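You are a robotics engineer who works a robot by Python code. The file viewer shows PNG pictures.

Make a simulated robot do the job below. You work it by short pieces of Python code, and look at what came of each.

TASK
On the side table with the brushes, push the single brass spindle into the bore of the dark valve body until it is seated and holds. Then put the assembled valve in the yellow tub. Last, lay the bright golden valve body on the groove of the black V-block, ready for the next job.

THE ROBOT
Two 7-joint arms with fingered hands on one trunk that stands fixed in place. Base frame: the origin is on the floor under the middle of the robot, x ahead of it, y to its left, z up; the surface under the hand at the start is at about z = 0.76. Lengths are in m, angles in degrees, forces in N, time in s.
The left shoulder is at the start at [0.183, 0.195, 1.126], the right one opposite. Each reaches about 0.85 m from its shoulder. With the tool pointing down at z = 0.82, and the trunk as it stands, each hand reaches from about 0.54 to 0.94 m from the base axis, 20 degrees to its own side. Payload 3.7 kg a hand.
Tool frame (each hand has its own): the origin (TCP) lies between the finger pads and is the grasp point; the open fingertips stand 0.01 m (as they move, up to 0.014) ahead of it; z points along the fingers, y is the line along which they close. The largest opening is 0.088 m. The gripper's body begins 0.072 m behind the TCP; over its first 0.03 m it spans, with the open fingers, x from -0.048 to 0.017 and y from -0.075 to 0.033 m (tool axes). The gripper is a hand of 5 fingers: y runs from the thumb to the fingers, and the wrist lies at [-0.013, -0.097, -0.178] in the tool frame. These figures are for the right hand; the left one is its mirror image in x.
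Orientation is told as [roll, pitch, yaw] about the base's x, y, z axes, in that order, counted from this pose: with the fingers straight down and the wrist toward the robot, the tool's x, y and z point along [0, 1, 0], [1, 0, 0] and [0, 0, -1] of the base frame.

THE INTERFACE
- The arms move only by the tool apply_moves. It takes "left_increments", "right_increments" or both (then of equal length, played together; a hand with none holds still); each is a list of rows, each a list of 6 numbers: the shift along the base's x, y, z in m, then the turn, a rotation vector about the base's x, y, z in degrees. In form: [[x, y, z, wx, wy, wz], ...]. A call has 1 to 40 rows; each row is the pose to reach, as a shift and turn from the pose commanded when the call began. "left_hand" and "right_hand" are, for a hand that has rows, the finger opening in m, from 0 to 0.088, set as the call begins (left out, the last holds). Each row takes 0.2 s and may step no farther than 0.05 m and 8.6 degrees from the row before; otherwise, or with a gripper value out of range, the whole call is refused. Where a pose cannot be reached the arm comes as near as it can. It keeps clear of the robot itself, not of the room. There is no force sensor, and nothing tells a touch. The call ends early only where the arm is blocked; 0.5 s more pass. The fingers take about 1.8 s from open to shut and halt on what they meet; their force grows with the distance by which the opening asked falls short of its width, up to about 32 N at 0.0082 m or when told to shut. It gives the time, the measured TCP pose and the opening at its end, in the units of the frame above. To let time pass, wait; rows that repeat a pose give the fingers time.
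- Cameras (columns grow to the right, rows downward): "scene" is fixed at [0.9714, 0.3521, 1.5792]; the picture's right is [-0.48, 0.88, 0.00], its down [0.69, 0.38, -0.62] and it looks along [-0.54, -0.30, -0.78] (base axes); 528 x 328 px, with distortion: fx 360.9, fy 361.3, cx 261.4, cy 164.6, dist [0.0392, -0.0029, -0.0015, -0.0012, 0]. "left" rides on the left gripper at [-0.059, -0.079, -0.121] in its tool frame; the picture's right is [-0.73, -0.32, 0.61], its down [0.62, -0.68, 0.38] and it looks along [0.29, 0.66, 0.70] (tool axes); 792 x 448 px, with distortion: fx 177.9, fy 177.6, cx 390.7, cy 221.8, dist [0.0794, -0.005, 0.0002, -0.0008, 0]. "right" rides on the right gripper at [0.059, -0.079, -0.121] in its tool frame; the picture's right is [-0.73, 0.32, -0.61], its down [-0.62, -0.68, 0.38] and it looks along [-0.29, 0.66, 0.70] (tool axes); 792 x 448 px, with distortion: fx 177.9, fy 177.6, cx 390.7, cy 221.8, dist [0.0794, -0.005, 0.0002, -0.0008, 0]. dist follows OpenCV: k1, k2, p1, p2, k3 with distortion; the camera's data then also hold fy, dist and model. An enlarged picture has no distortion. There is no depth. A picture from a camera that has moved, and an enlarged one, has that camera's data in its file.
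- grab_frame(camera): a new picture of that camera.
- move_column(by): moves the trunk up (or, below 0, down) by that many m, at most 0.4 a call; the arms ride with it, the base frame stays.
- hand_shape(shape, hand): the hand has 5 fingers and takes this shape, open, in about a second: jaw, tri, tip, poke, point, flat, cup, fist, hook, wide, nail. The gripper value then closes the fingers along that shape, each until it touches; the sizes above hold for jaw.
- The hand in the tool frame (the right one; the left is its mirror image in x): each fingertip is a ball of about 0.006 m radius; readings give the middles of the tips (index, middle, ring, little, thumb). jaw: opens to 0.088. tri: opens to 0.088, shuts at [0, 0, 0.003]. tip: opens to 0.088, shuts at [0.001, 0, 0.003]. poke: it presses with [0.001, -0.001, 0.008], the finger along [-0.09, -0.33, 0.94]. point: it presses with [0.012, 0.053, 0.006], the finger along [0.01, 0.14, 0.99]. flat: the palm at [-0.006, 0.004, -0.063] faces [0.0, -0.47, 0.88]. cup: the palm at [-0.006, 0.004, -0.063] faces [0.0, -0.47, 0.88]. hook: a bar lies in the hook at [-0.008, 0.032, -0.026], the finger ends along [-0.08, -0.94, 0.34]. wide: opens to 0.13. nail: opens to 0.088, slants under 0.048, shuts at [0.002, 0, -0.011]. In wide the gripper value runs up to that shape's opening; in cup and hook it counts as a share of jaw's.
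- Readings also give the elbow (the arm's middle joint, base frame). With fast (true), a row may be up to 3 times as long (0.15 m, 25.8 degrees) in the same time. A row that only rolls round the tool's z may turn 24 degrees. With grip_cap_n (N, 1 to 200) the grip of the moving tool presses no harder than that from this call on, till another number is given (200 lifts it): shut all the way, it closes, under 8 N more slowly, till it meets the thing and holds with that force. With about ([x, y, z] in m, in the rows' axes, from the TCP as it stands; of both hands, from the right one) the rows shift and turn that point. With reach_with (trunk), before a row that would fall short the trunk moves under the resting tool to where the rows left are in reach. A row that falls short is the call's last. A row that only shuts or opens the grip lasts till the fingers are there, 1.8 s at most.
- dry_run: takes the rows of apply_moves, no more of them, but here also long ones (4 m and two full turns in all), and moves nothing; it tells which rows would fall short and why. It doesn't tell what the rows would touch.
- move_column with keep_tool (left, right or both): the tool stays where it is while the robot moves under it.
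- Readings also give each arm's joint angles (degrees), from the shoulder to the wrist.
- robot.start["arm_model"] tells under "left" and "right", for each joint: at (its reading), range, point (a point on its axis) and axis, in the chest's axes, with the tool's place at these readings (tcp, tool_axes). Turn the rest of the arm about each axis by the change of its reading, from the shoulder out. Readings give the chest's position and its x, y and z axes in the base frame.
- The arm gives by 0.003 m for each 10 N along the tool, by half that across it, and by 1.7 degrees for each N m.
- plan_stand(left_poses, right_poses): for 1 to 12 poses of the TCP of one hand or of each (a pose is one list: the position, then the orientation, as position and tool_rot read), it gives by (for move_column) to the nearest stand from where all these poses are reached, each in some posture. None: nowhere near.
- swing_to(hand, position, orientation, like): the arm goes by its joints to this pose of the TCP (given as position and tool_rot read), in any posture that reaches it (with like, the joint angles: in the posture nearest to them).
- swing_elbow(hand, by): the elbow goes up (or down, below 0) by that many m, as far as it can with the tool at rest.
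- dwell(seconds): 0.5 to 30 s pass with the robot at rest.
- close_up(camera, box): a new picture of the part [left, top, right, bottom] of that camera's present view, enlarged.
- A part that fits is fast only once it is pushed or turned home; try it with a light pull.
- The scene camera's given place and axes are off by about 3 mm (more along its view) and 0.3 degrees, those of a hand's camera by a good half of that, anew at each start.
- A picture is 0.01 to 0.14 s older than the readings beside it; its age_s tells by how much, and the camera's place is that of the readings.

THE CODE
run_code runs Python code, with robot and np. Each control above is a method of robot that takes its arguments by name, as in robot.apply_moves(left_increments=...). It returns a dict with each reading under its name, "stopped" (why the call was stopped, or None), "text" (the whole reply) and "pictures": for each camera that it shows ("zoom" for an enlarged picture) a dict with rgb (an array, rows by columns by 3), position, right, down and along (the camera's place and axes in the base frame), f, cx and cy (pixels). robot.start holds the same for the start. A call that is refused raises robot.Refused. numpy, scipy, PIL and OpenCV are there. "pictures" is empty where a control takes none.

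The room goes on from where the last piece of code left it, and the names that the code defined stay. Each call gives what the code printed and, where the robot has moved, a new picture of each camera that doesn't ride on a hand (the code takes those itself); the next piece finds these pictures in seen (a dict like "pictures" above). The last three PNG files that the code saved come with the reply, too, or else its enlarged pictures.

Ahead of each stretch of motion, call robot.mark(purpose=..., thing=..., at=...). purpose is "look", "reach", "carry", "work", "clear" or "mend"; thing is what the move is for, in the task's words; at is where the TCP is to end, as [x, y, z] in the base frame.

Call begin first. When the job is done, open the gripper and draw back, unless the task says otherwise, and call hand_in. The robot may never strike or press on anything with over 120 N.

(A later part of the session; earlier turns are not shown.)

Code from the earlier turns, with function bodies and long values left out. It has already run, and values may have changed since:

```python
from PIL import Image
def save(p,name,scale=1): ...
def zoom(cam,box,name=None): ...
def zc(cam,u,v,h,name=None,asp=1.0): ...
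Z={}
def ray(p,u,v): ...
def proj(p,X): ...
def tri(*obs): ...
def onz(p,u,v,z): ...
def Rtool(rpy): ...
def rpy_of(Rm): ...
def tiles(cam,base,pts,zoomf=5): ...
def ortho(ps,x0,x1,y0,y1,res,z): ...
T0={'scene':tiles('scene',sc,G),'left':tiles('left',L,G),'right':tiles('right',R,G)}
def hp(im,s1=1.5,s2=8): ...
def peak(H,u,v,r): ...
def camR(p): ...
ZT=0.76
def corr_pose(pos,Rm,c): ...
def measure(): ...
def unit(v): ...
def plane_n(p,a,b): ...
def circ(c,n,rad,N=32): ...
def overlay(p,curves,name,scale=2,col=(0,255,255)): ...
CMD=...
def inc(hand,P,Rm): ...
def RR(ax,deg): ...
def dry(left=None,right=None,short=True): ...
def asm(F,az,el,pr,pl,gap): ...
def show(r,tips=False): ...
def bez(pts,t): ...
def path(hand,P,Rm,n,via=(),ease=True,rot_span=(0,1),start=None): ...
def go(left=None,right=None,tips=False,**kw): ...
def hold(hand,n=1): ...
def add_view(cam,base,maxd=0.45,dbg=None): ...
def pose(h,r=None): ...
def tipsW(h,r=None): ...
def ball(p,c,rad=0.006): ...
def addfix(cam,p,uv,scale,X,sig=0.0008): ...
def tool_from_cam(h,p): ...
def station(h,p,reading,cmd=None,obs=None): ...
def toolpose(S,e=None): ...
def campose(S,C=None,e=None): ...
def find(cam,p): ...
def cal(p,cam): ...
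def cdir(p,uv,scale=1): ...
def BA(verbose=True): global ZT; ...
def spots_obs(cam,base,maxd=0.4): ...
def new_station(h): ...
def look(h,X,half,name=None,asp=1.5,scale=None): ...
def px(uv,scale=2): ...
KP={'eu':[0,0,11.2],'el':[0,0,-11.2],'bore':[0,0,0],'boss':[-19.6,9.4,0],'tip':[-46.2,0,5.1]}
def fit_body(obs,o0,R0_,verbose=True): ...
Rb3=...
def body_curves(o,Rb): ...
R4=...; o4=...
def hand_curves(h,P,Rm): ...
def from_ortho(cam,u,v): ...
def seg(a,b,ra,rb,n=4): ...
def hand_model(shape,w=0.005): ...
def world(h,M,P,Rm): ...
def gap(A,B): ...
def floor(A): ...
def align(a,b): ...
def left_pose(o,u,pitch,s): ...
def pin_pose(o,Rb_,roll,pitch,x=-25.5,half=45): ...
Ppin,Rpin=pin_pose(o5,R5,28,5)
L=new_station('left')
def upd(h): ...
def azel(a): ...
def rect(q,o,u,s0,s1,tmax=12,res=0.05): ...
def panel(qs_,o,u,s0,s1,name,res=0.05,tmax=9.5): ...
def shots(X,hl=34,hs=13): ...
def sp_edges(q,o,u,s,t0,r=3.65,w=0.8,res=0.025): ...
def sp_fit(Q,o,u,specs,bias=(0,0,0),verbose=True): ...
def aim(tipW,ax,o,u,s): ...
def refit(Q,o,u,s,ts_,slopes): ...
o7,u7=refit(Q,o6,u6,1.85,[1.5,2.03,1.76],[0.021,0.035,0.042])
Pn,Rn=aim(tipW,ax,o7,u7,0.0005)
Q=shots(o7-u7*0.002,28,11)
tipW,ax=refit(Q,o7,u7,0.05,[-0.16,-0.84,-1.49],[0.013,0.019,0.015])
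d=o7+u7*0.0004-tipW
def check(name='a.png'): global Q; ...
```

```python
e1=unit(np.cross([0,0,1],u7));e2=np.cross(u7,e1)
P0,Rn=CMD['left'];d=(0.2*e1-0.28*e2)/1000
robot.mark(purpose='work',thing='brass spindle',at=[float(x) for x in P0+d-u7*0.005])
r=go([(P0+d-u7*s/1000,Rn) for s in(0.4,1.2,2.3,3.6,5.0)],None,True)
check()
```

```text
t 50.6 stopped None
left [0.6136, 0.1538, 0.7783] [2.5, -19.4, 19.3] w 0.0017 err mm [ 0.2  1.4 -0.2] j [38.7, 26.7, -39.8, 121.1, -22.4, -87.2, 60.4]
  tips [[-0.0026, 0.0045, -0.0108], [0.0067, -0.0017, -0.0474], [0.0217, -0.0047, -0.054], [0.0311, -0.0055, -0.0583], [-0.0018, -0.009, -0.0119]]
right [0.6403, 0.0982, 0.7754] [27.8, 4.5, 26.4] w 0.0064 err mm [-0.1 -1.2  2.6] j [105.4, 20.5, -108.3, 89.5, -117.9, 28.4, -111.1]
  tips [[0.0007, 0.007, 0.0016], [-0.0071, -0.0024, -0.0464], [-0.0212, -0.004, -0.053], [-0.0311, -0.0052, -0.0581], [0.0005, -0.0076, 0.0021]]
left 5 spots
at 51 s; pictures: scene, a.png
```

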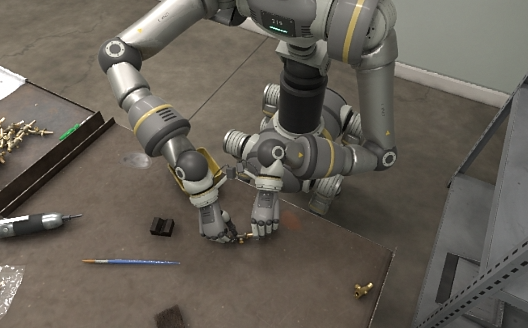

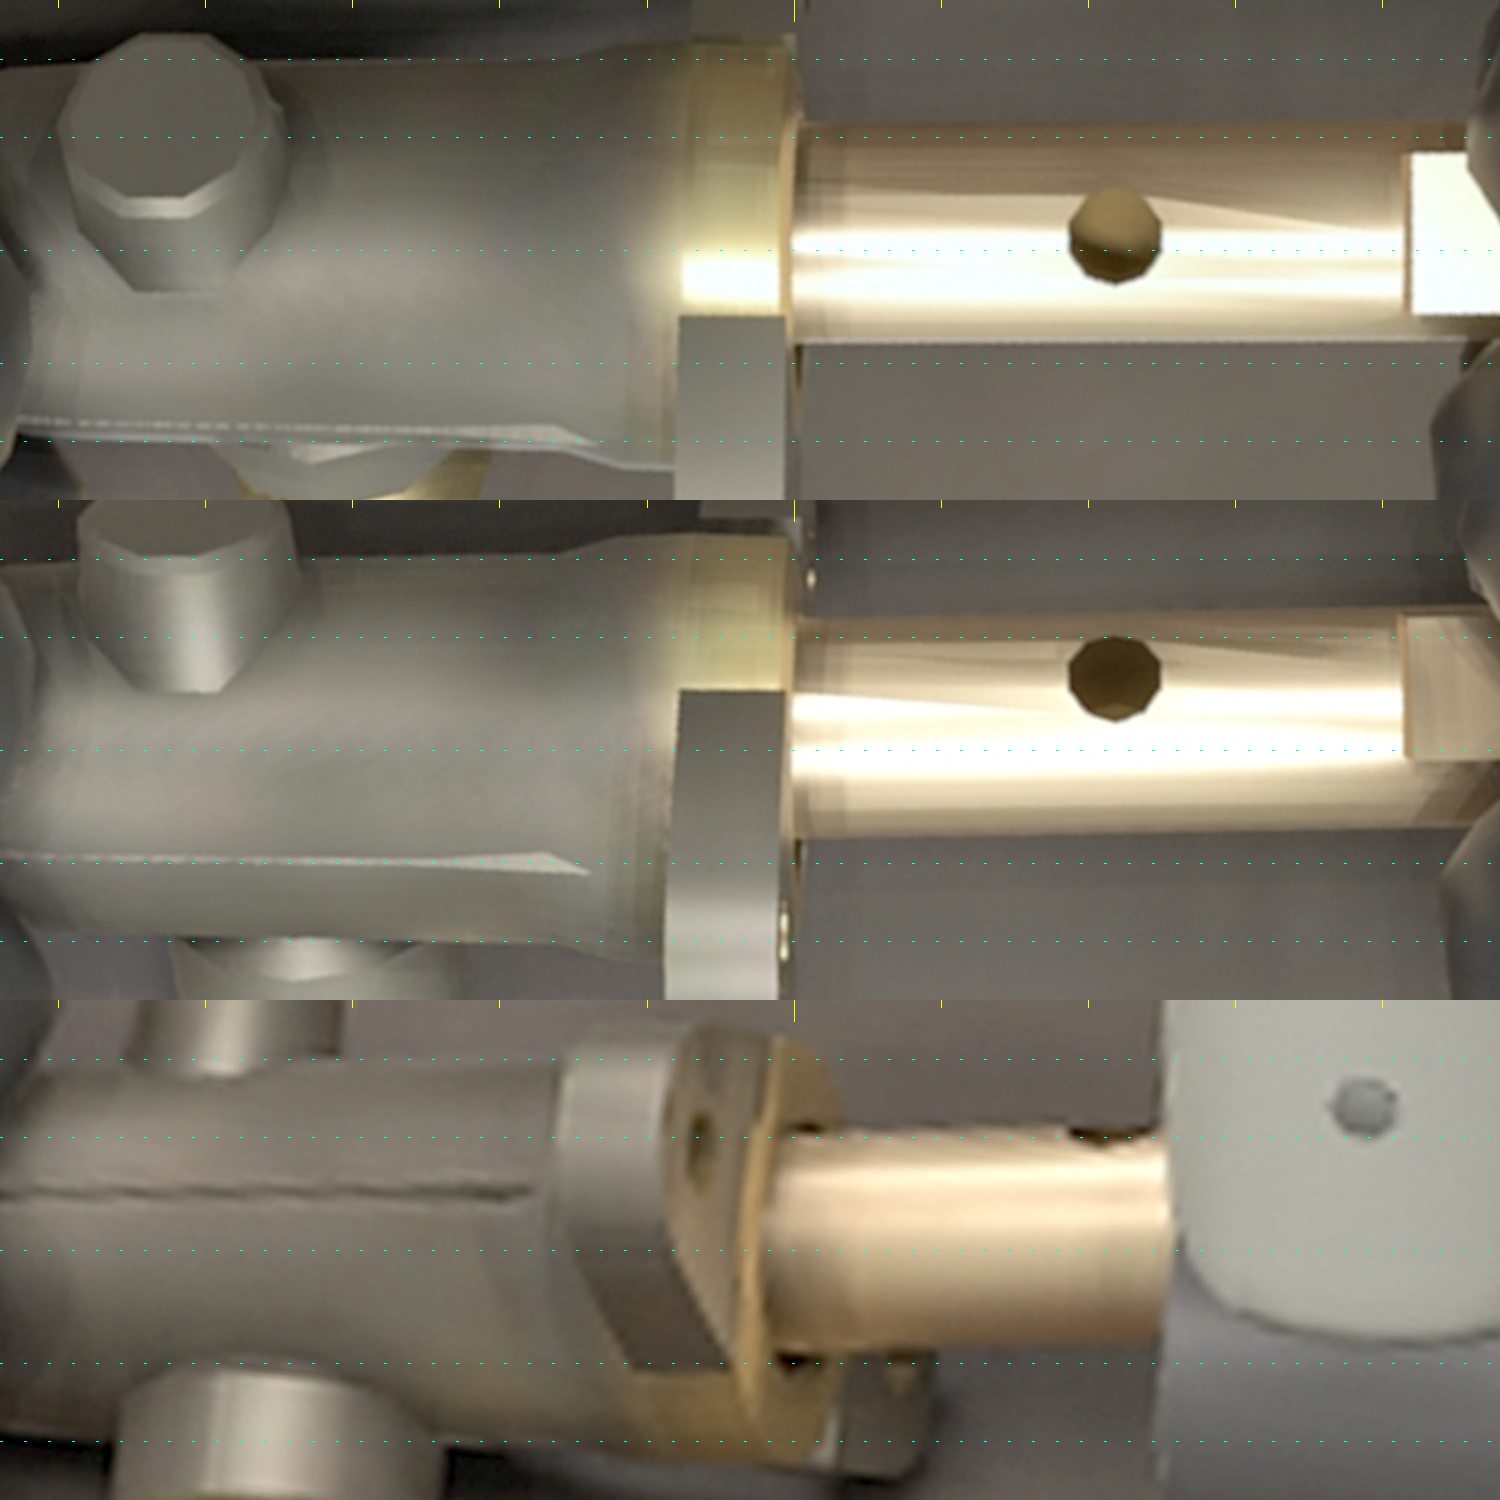

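```python
P0,Rn=CMD['left'];d=(-0.6*e1+0.45*e2)/1000
robot.mark(purpose='work',thing='brass spindle',at=[float(x) for x in P0+d-u7*0.016])
r=go([(P0+d*min(1,s/4)-u7*s/1000,Rn) for s in(2,4.5,7,9.5,12,14,16)],None,True)
check()
```

```text
t 52.3 stopped None
left [0.6207, 0.1409, 0.7762] [2.4, -19.5, 19.3] w 0.0016 err mm [-0.5  1.9  2.1] j [39.9, 24.5, -40.7, 118.7, -23.6, -87.1, 60.3]
  tips [[-0.0026, 0.0045, -0.0108], [0.0067, -0.0017, -0.0474], [0.0217, -0.0047, -0.054], [0.0311, -0.0055, -0.0583], [-0.0006, -0.0092, -0.0123]]
right [0.6415, 0.0962, 0.7754] [27.7, 4.5, 26.3] w 0.0063 err mm [ 1.1 -3.2  2.6] j [105.5, 20.6, -108.3, 89.5, -117.8, 28.4, -111.2]
  tips [[0.0007, 0.007, 0.0016], [-0.0071, -0.0024, -0.0464], [-0.0212, -0.004, -0.053], [-0.0311, -0.0052, -0.0581], [-0.0011, -0.0065, 0.0007]]
right 8 spots
left 3 spots
at 52 s; pictures: scene, a.png
```

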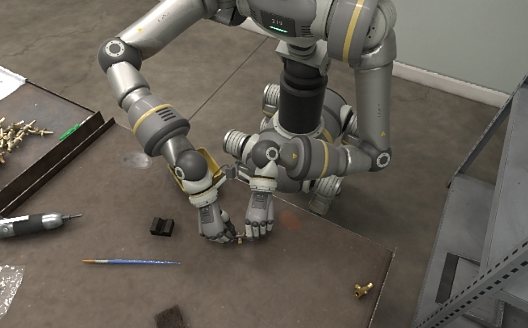

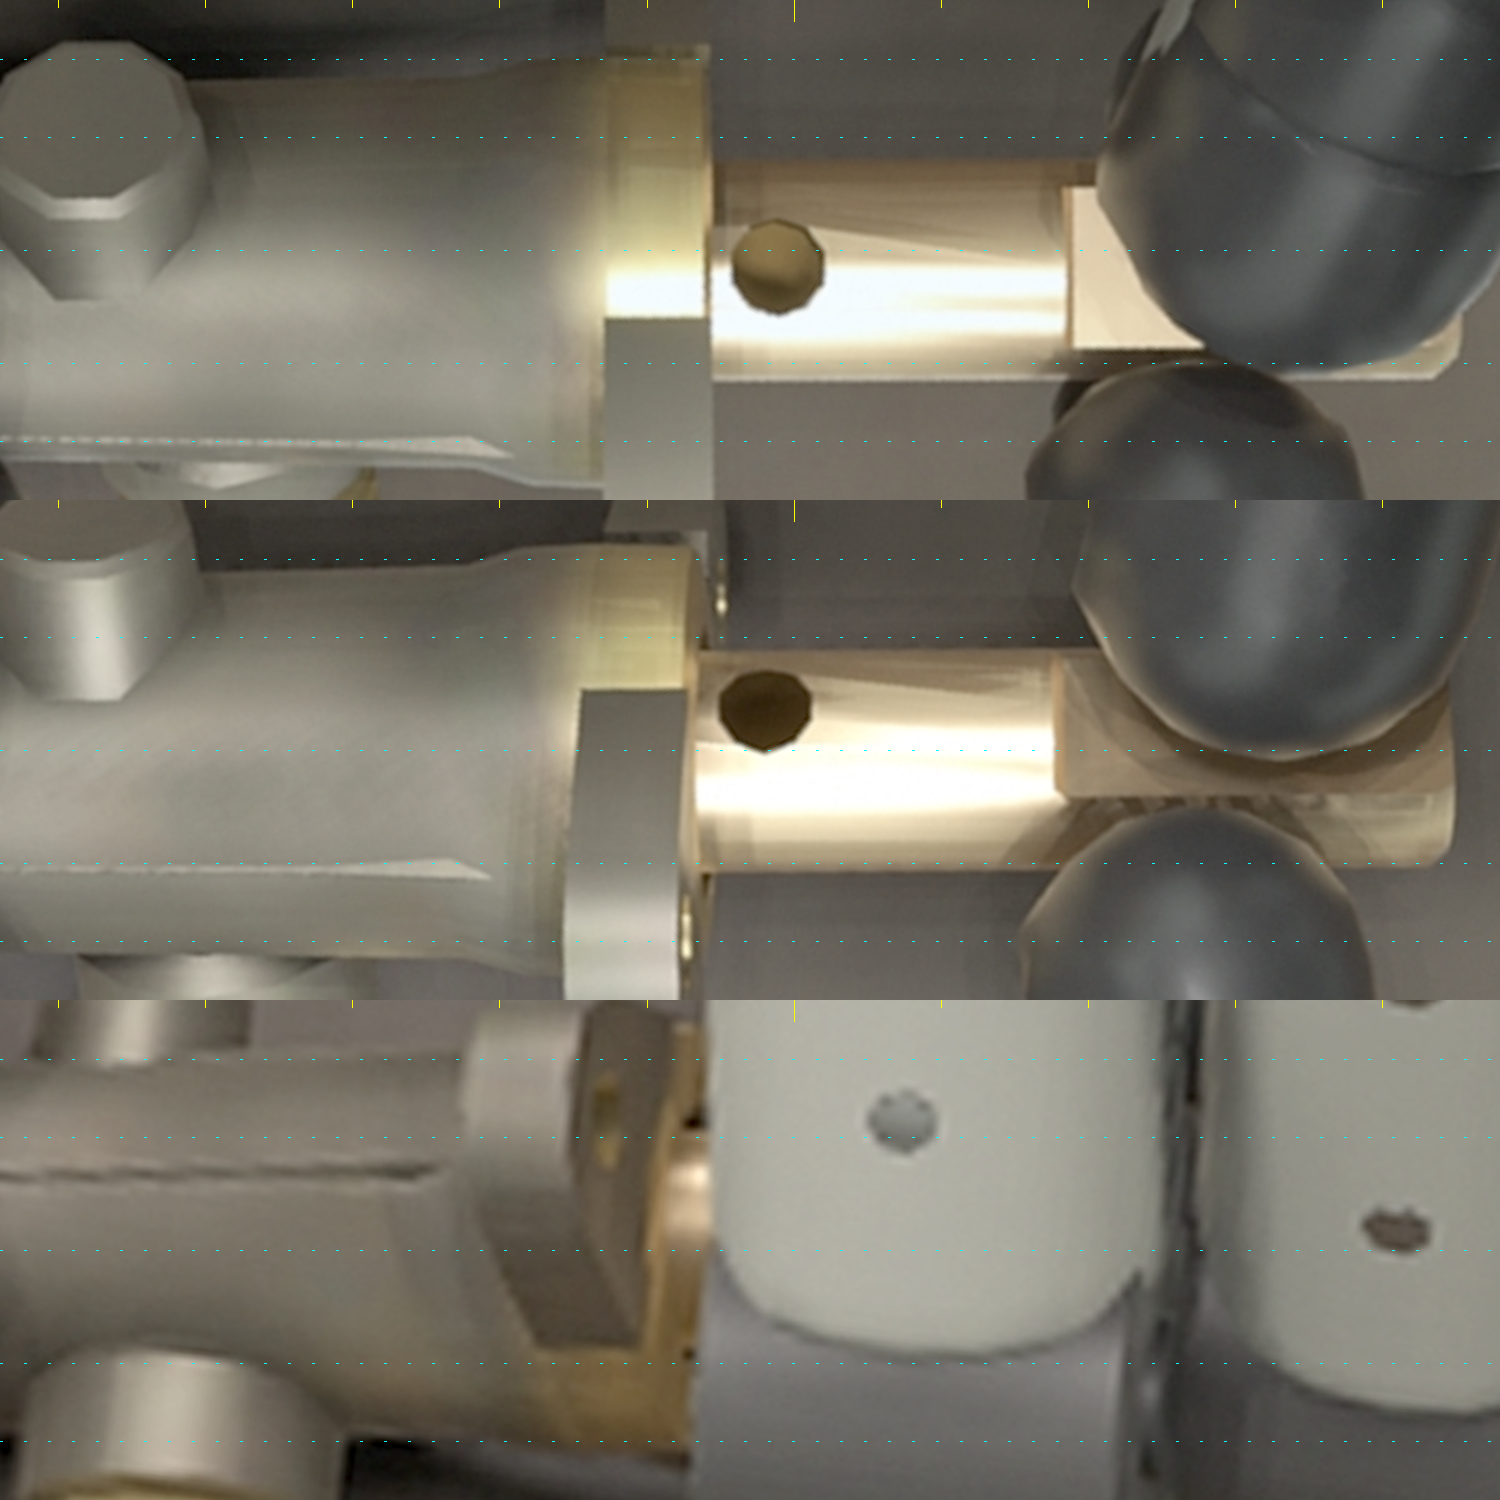

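```python
p=zoom('scene',[0,110,66,151]);save(p,'a.png',3)
def boost(p,box,name,sc=3,g=0.45):
    im=p['rgb'][box[1]:box[3],box[0]:box[2]].astype(float);im=(255*np.clip(im/140,0,1)**g).astype(np.uint8)
    return Image.fromarray(im).resize((im.shape[1]*sc,im.shape[0]*sc),Image.LANCZOS)
A=boost(Z['s4'],(220,115,340,235),None,6);B=boost(Z['l4'],(312,226,432,346),None,6)
im=Image.new('RGB',(1440,720));im.paste(A,(0,0));im.paste(B,(720,0));im.save('b.png')
p=look('right',o7,50,'c.png',1.77)
```

```text
at 52 s; pictures: a.png, b.png, c.png
```

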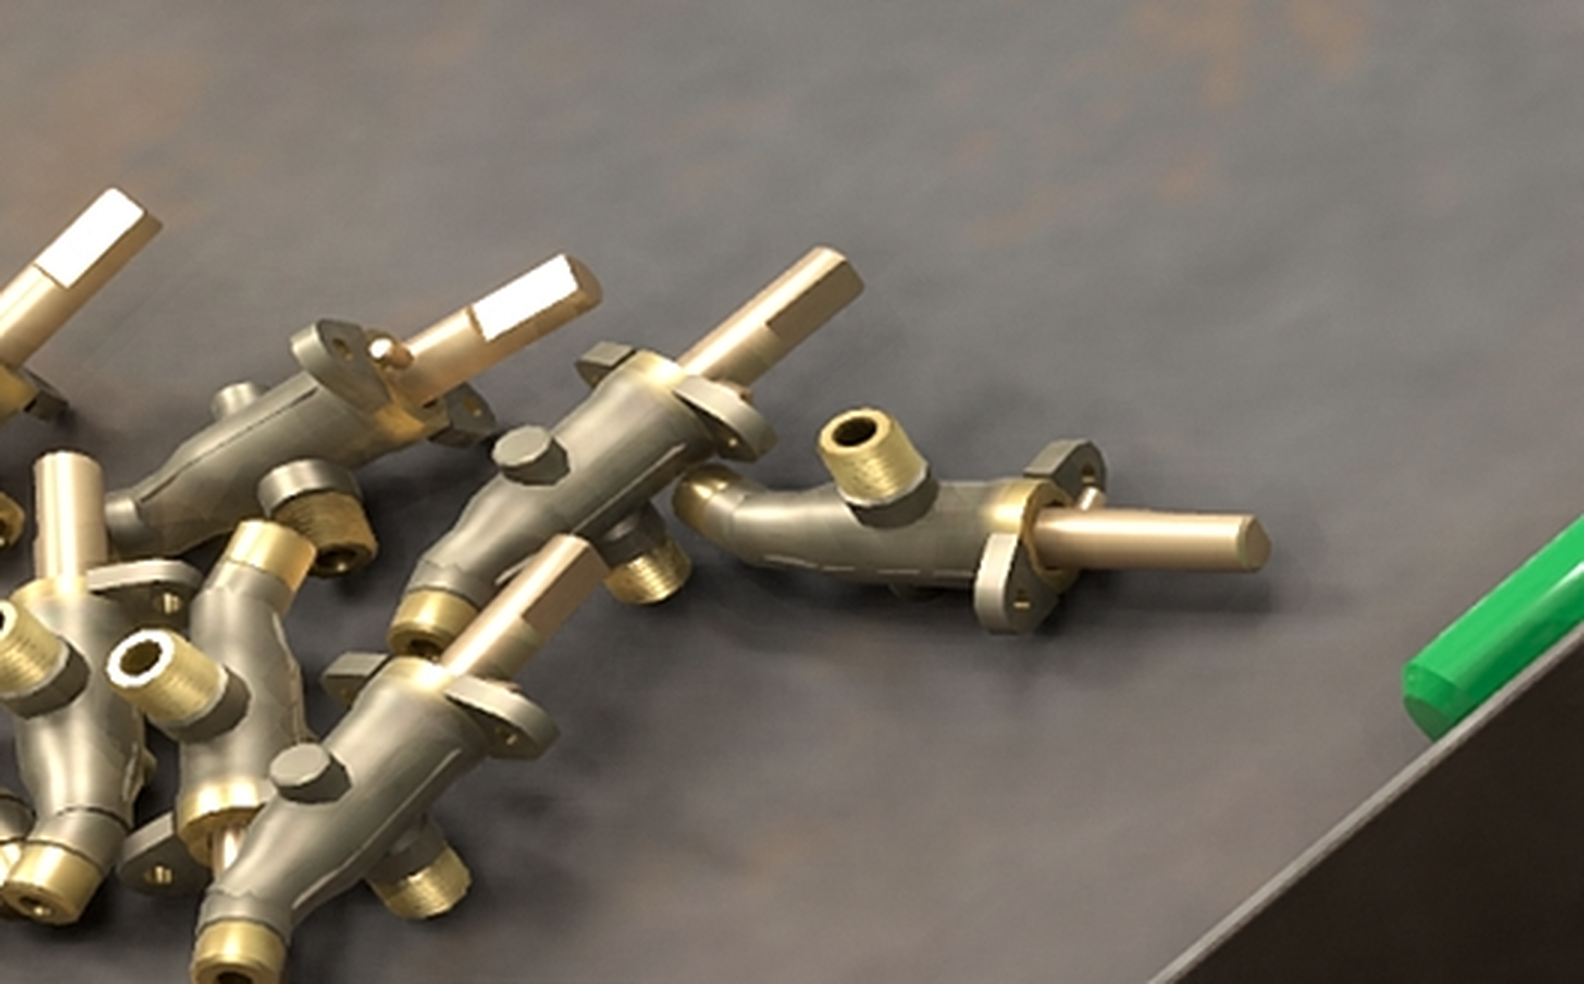

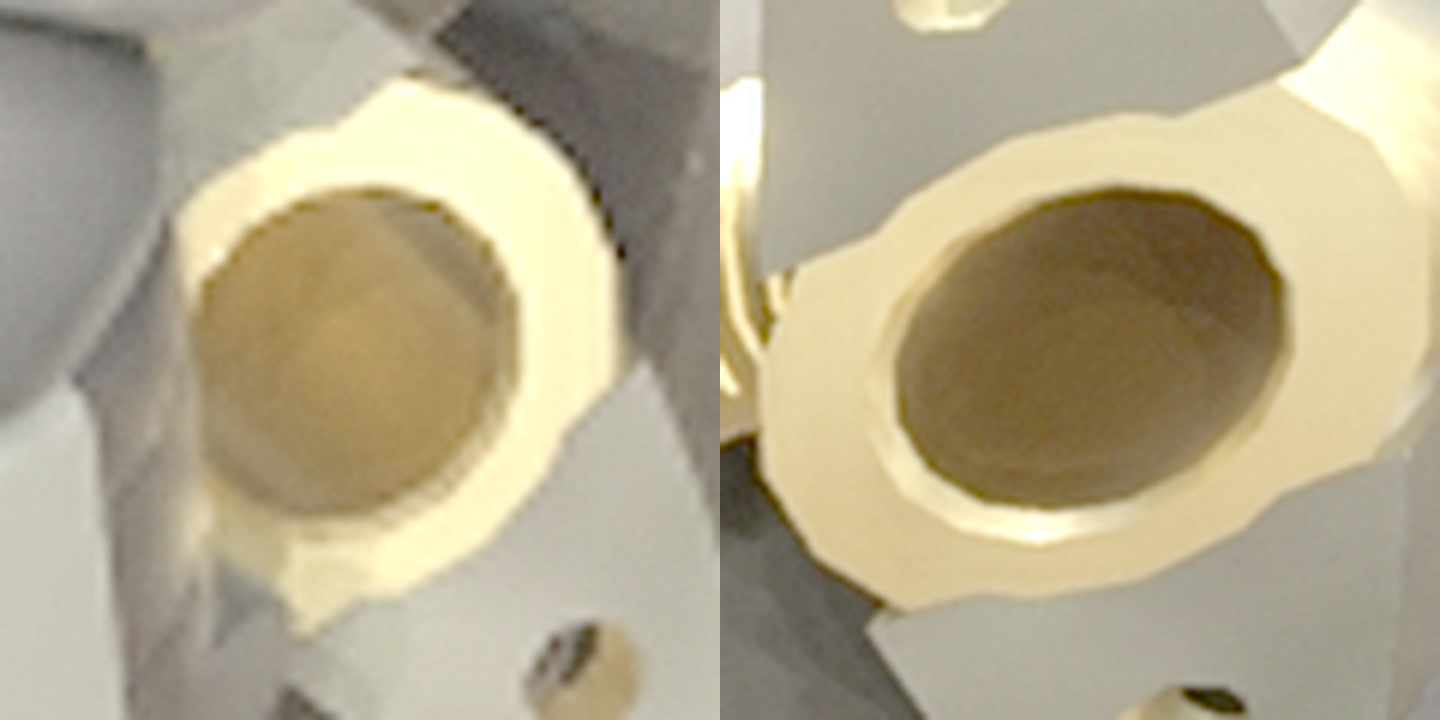

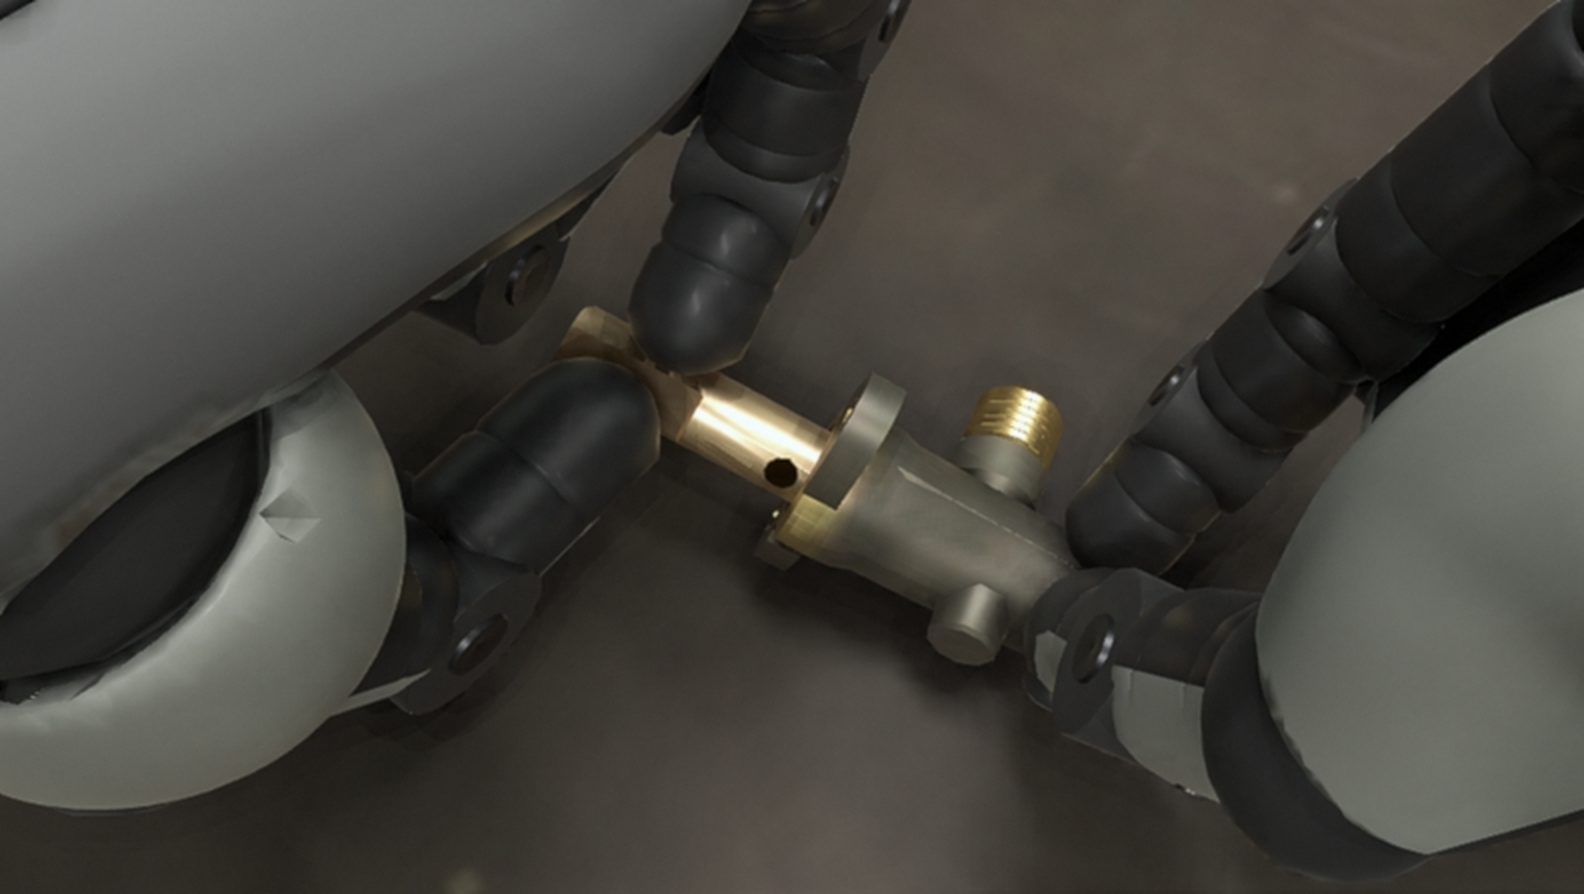

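```python
pp=cal(zoom('scene',[14,120,58,148]),'scene');save(pp,'a.png',3)
qs4=cal(Z['s4'],'scene');qr4=None
for ang in(6,8,10,12):
    a_=(RR(R4[:,2],ang)@R4)[:,0];th_=np.arccos(a_@unit(qs4['position']-o4));print(ang,np.degrees(th_).round(1),'depth',((8.0*np.cos(th_)-1.0)/np.sin(th_)+0.5).round(1))
```

```text
6 26.8 depth 14.1
8 27.2 depth 13.9
10 27.8 depth 13.5
12 28.4 depth 13.2
at 52 s; pictures: a.png
```

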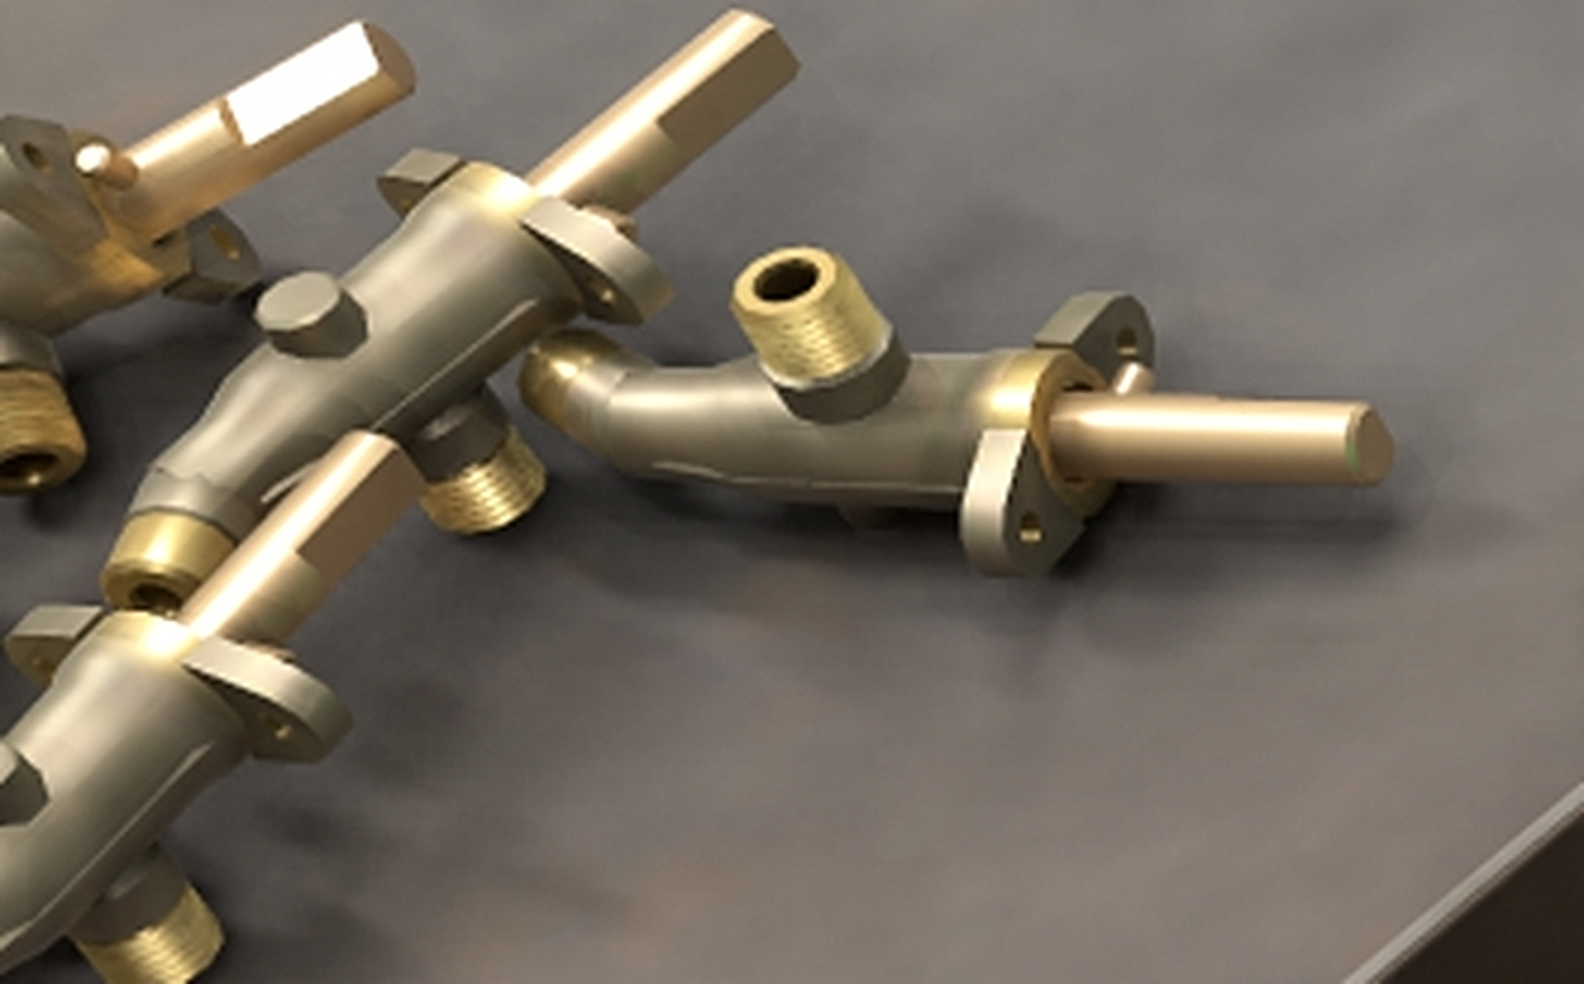

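```python
P0,Rn=CMD['left']
robot.mark(purpose='work',thing='brass spindle',at=[float(x) for x in P0+u7*0.008])
r=go([(P0+u7*s/1000,Rn) for s in(1.5,3.5,5.5,7,8)],None,True,grip_cap_n=2.5)
check()
```

```text
t 53.7 stopped None
left [0.6179, 0.1471, 0.7767] [2.5, -19.4, 19.3] w 0.0017 err mm [0.3 1.3 0.2] j [39.3, 25.3, -40.1, 119.8, -23.1, -87.1, 60.1]
  tips [[-0.0029, 0.0052, -0.0096], [0.0071, -0.0037, -0.0443], [0.0204, -0.0047, -0.0511], [0.0299, -0.0059, -0.0557], [-0.0025, -0.0086, -0.012]]
right [0.6406, 0.0984, 0.7754] [27.8, 4.5, 26.4] w 0.0063 err mm [ 0.2 -1.   2.6] j [105.4, 20.5, -108.3, 89.6, -117.9, 28.4, -111.1]
  tips [[0.0004, 0.0042, 0.0012], [-0.0071, -0.0024, -0.0464], [-0.0212, -0.004, -0.053], [-0.0311, -0.0052, -0.0581], [0.0013, -0.0043, 0.0019]]
right 7 spots
left 4 spots
at 54 s; pictures: scene, a.png
```

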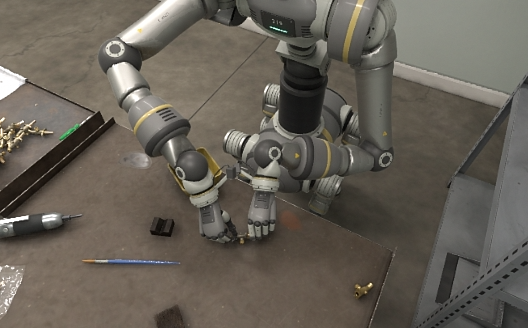

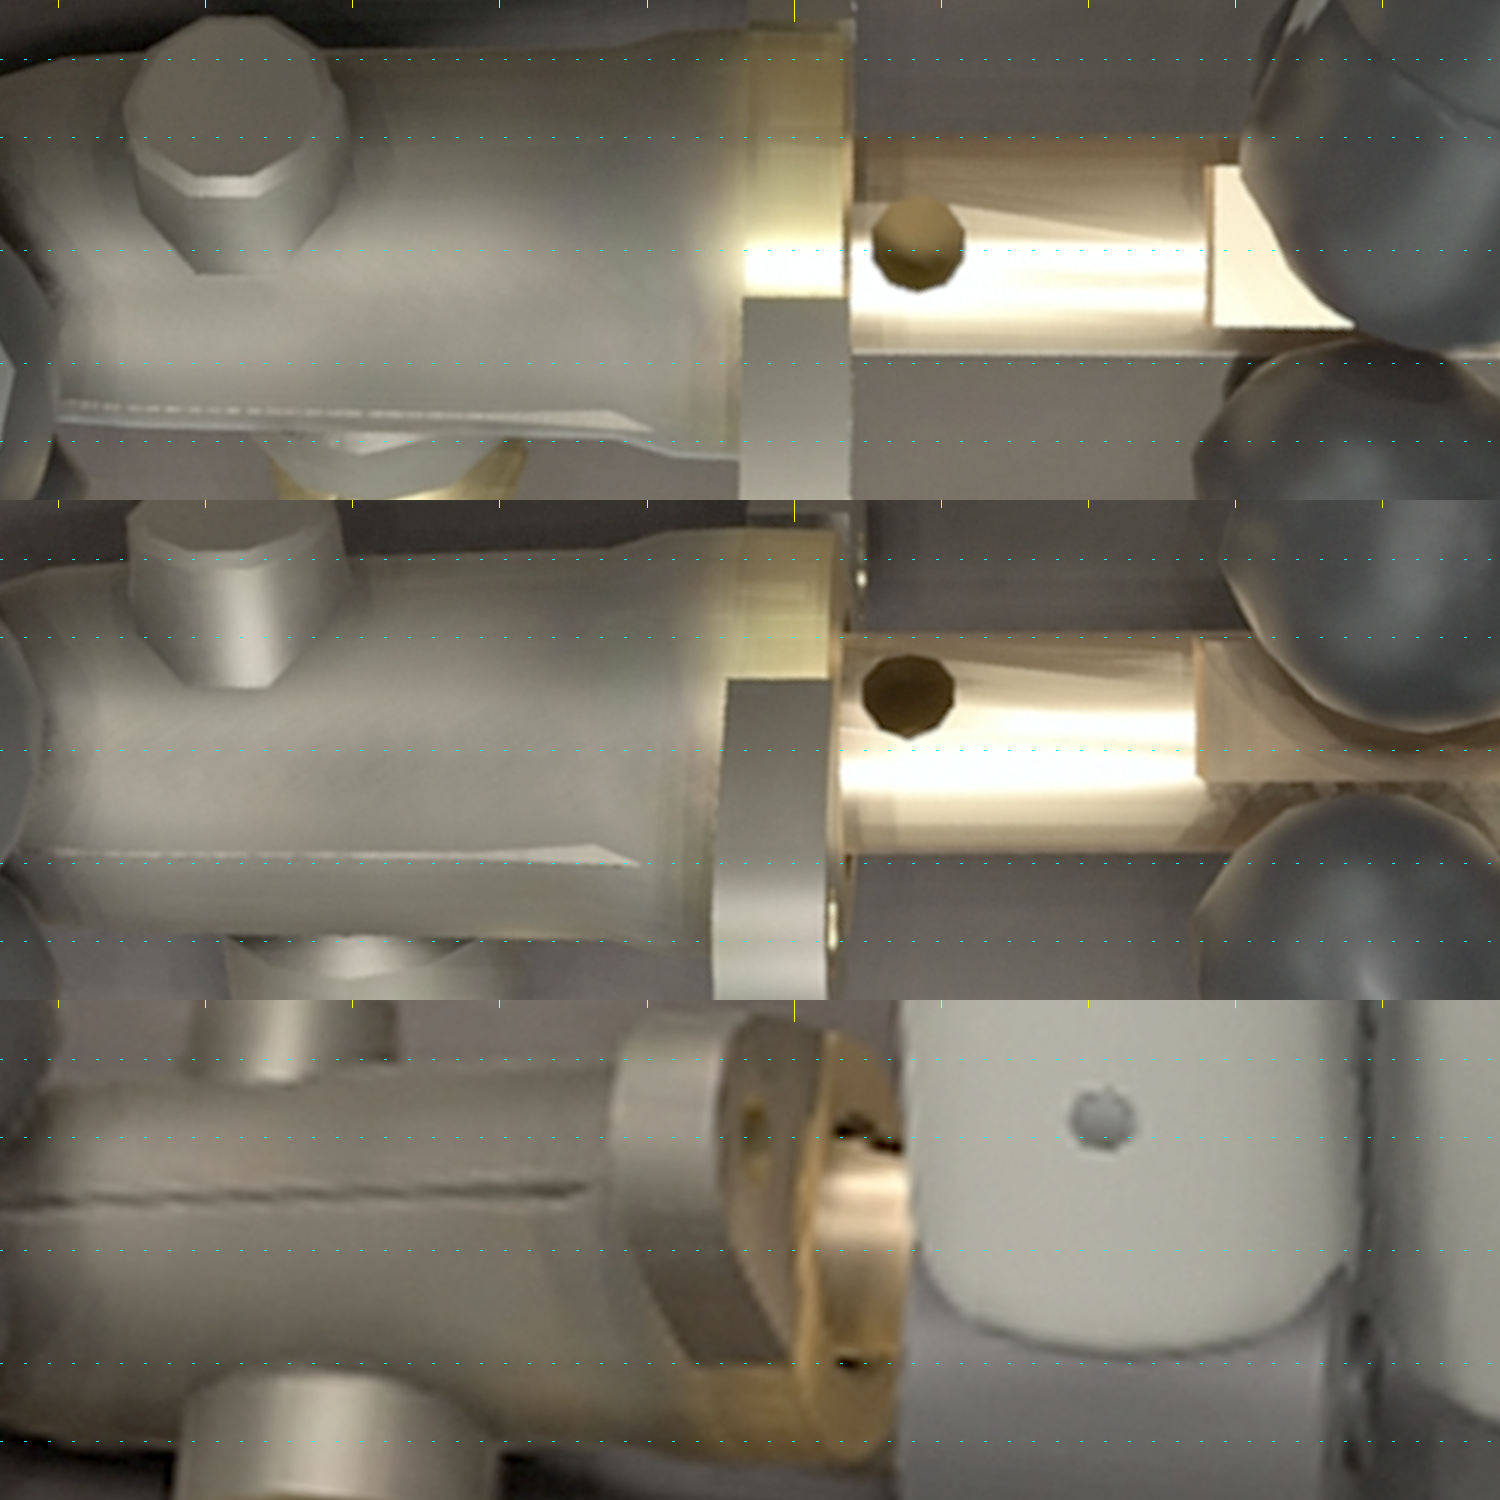

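```python
P0,Rn=CMD['left'];Pr=CMD['right'][0]
robot.mark(purpose='work',thing='brass spindle',at=[float(x) for x in P0+u7*0.006])
hz=unit([u7[0],u7[1],0])
r=go([(P0+u7*s/1000,Rn) for s in(0.5,1.5,3,4.5,6)],[(Pr-[0,0,dz/1000],Rpin) for dz in(1.2,2.2,2.5)],True)
upd('right');upd('left');BA(False)
Q=shots(o7+u7*0.005,34,12);panel(Q,o7,u7,-28,34,'a.png',0.041,9.5)
```

```text
t 55.2 stopped None
left [0.616, 0.1507, 0.7789] [2.5, -19.4, 19.3] w 0.0017 err mm [ 1.1 -0.1  0.6] j [38.8, 26.0, -39.6, 120.8, -22.6, -87.1, 59.9]
  tips [[-0.0029, 0.0052, -0.0096], [0.0071, -0.0037, -0.0443], [0.0211, -0.0054, -0.0499], [0.0301, -0.006, -0.0545], [-0.0022, -0.0093, -0.011]]
right [0.6419, 0.0993, 0.7715] [27.8, 4.5, 26.4] w 0.0043 err mm [ 1.5 -0.1  1.2] j [105.1, 20.3, -108.4, 89.2, -118.1, 28.2, -111.2]
  tips [[0.0008, 0.0076, 0.0028], [-0.0068, -0.0025, -0.0416], [-0.0207, -0.0057, -0.0496], [-0.0308, -0.006, -0.0544], [0.0014, -0.0082, 0.0034]]
right 7 spots
left 3 spots
at 55 s; pictures: scene, a.png
```

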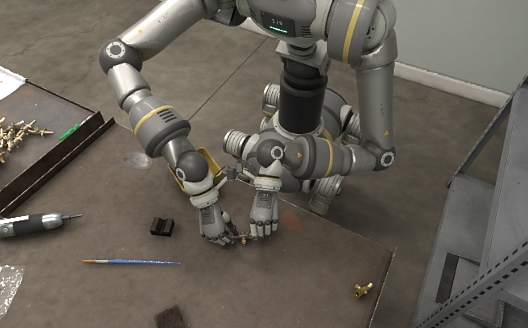

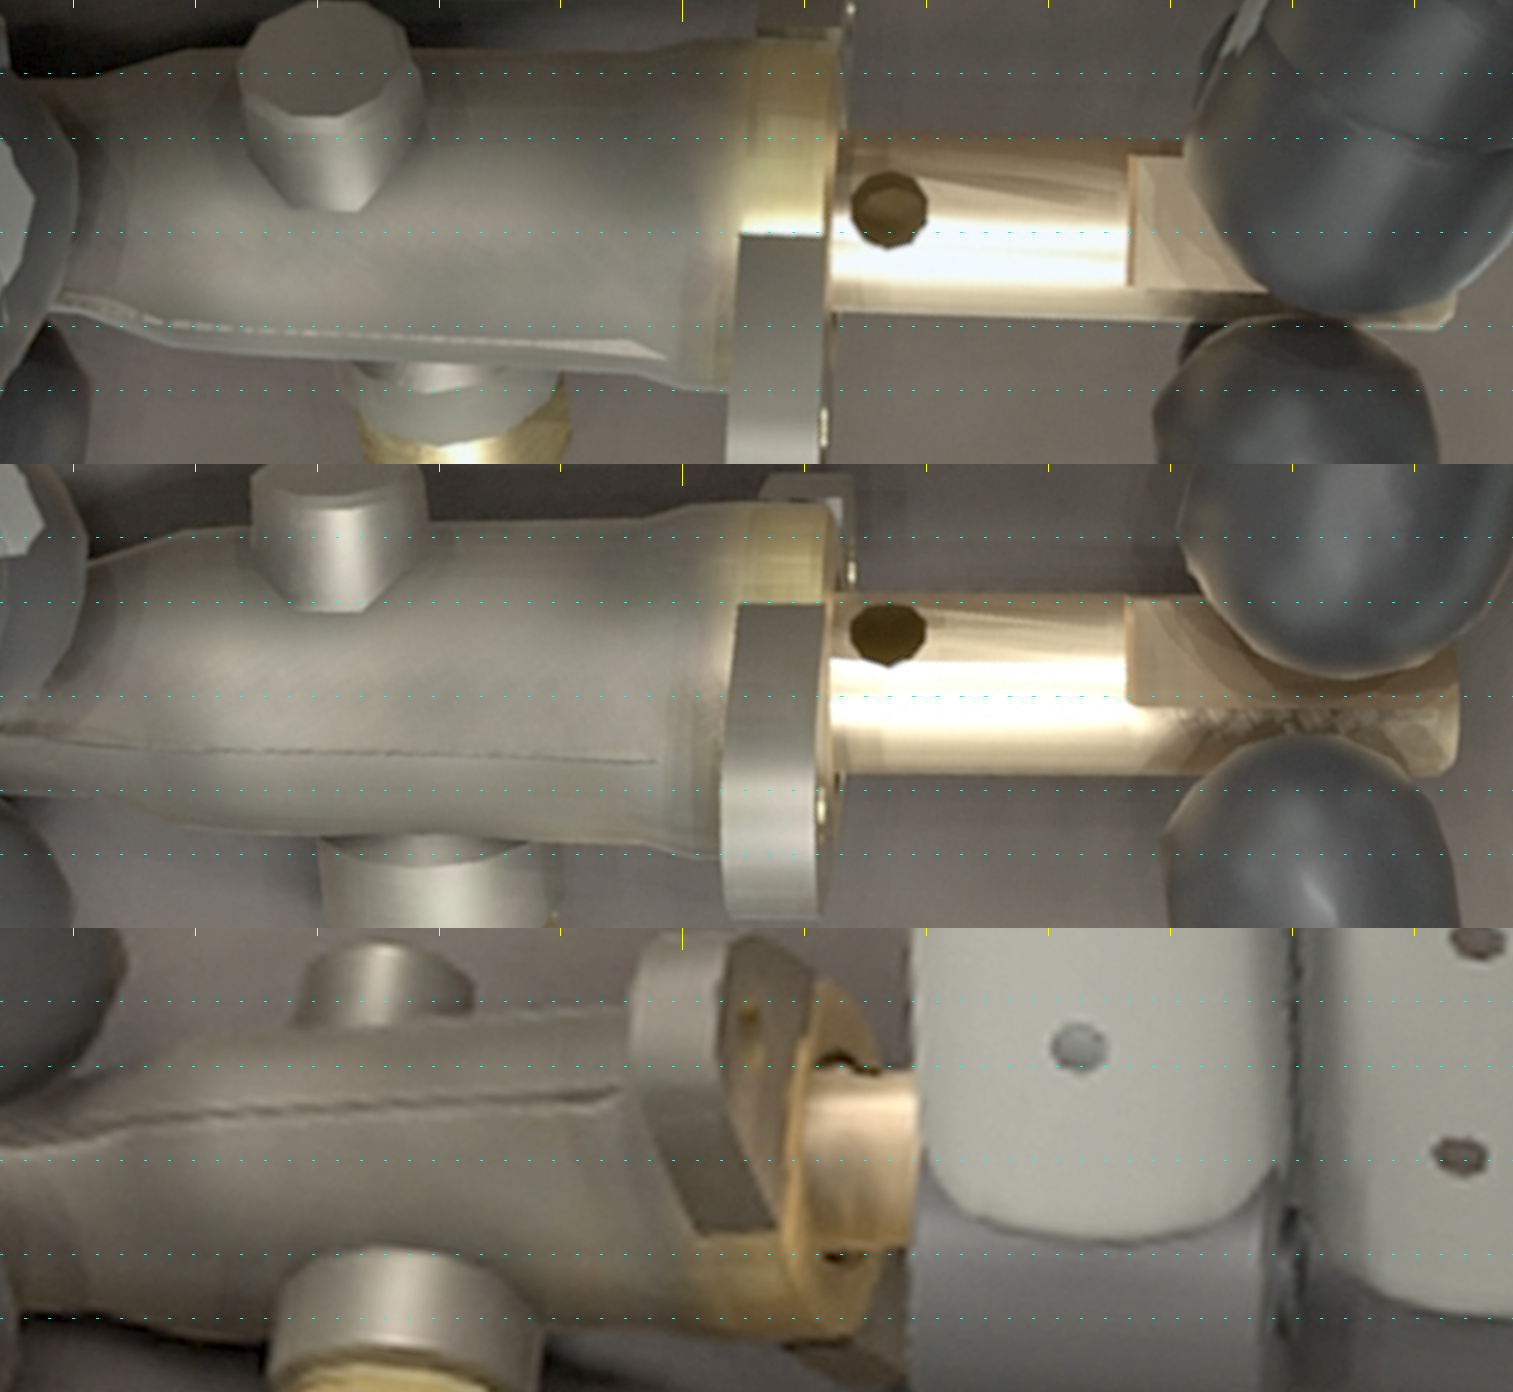

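```python
Z['sg']=look('scene',[0.61,0.415,0.77],14,'a.png',1.6)
qs,ql=cal(Z['s_gold'],'scene'),cal(Z['l_gold2'],'left')
print('tip?',*tri((qs,*px((690,215))),(ql,403,384)))
print('boss',*tri((qs,*px((592,384))),(ql,328,214)))
print('port',*tri((qs,*px((403,247))),(ql,503,181)))
for k,uv in[('eu',(437,331)),('el',(403,466)),('bore',(420,399))]: print(k,[onz(qs,*px(uv),ZT+h) for h in(0.004,0.015,0.025)])
save(T0['left'][0],'c.png')
q=cal(L if False else T0['left'][0],'left')
```

```text
tip? [0.5871 0.43   0.7669] [0.4531 0.4531]
boss [0.615  0.426  0.7717] [0.3198 0.3198]
port [0.6064 0.4011 0.7634] [0.0495 0.0495]
eu [array([0.6142, 0.4083, 0.7632]), array([0.619 , 0.4076, 0.7742]), array([0.6233, 0.4069, 0.7842])]
el [array([0.6318, 0.4103, 0.7632]), array([0.6363, 0.4096, 0.7742]), array([0.6405, 0.4089, 0.7842])]
bore [array([0.6231, 0.4093, 0.7632]), array([0.6278, 0.4086, 0.7742]), array([0.632 , 0.4079, 0.7842])]
at 55 s; pictures: a.png, c.png
```

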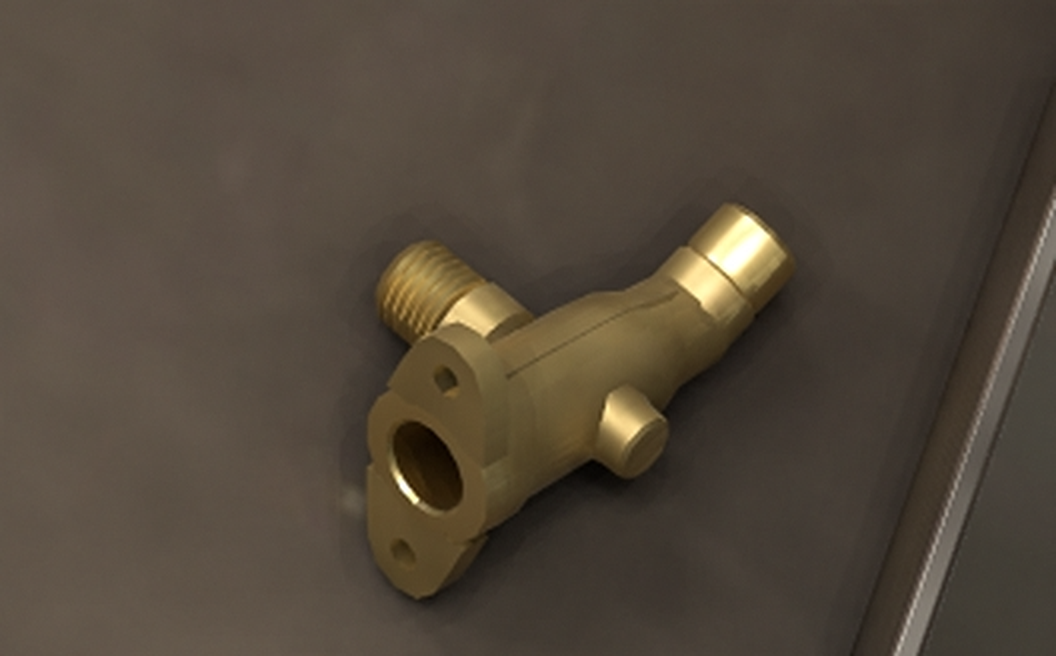

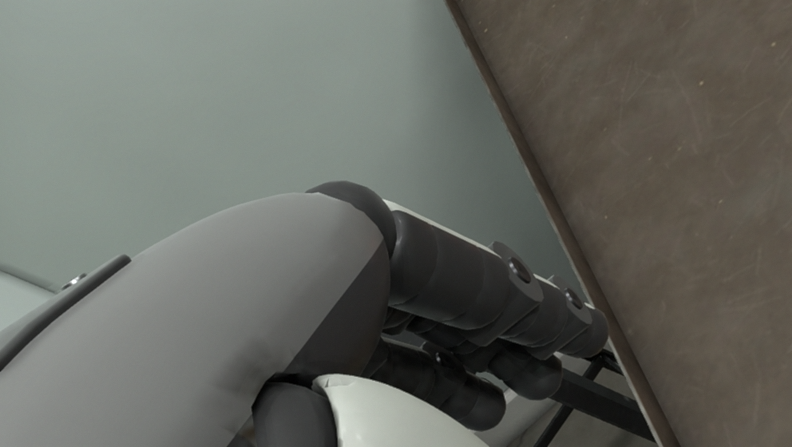

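```python
qg=cal(Z['sg'],'scene');KP['port']=[-17.3,-18,0]
og,Rgd=fit_body([(qg,'eu',(446,380),2),(qg,'el',(402,552),2),(qg,'bore',(426,467),2),(qg,'boss',(650,444),2),(ql,'tip',(403,384),1),(ql,'boss',(326,214),1),(ql,'port',(503,181),1)],np.array([0.628,0.4086,0.774]),RR([0,0,1],-70)@Rb3)
print(og,Rgd,azel(Rgd[:,0]))
overlay(qg,body_curves(og,Rgd),'a.png',3)
# lip: foot and top edge
print('lip foot',onz(qg,*px((1030,60)),ZT),onz(qg,*px((855,640)),ZT))
l0=cal(Z['l_gold'],'left');print('lip foot L',onz(l0,156,5,ZT),onz(l0,375,440,ZT))
n1=plane_n(qg,px((1050,222)),px((897,650)));n2=plane_n(l0,(119,3),(332,440))
x=0.61;A=np.array([n1[1:],n2[1:]]);b=[n1@qg['position']-n1[0]*x,n2@l0['position']-n2[0]*x];print('lip top y,z',np.linalg.solve(A,b))
ts=cal(zoom('scene',[150,140,240,200]),'scene')
r0=[cal(p,'right') for p in T0['right']];im,m,xs,ys=ortho(r0,0.43,0.65,-0.2,0.02,0.00025,0.8095);Image.fromarray(im).save('b.png')
```

```text
res mm [-0.09  0.    0.2  -0.06 -0.14 -0.07 -0.53  0.05 -0.01  0.16 -0.13  0.33
 -0.29 -0.1 ]
[0.6279 0.4086 0.7742] [[ 0.8411  0.3907 -0.374 ]
 [-0.473   0.8667 -0.1583]
 [ 0.2623  0.31    0.9138]] (np.float64(-29.35), np.float64(15.21))
lip foot [0.5547 0.448  0.7592] [0.6173 0.4507 0.7592]
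lip foot L [0.7121 0.4504 0.7592] [0.5723 0.4504 0.7592]
lip top y,z [0.452  0.7794]
at 55 s; pictures: a.png, b.png
```

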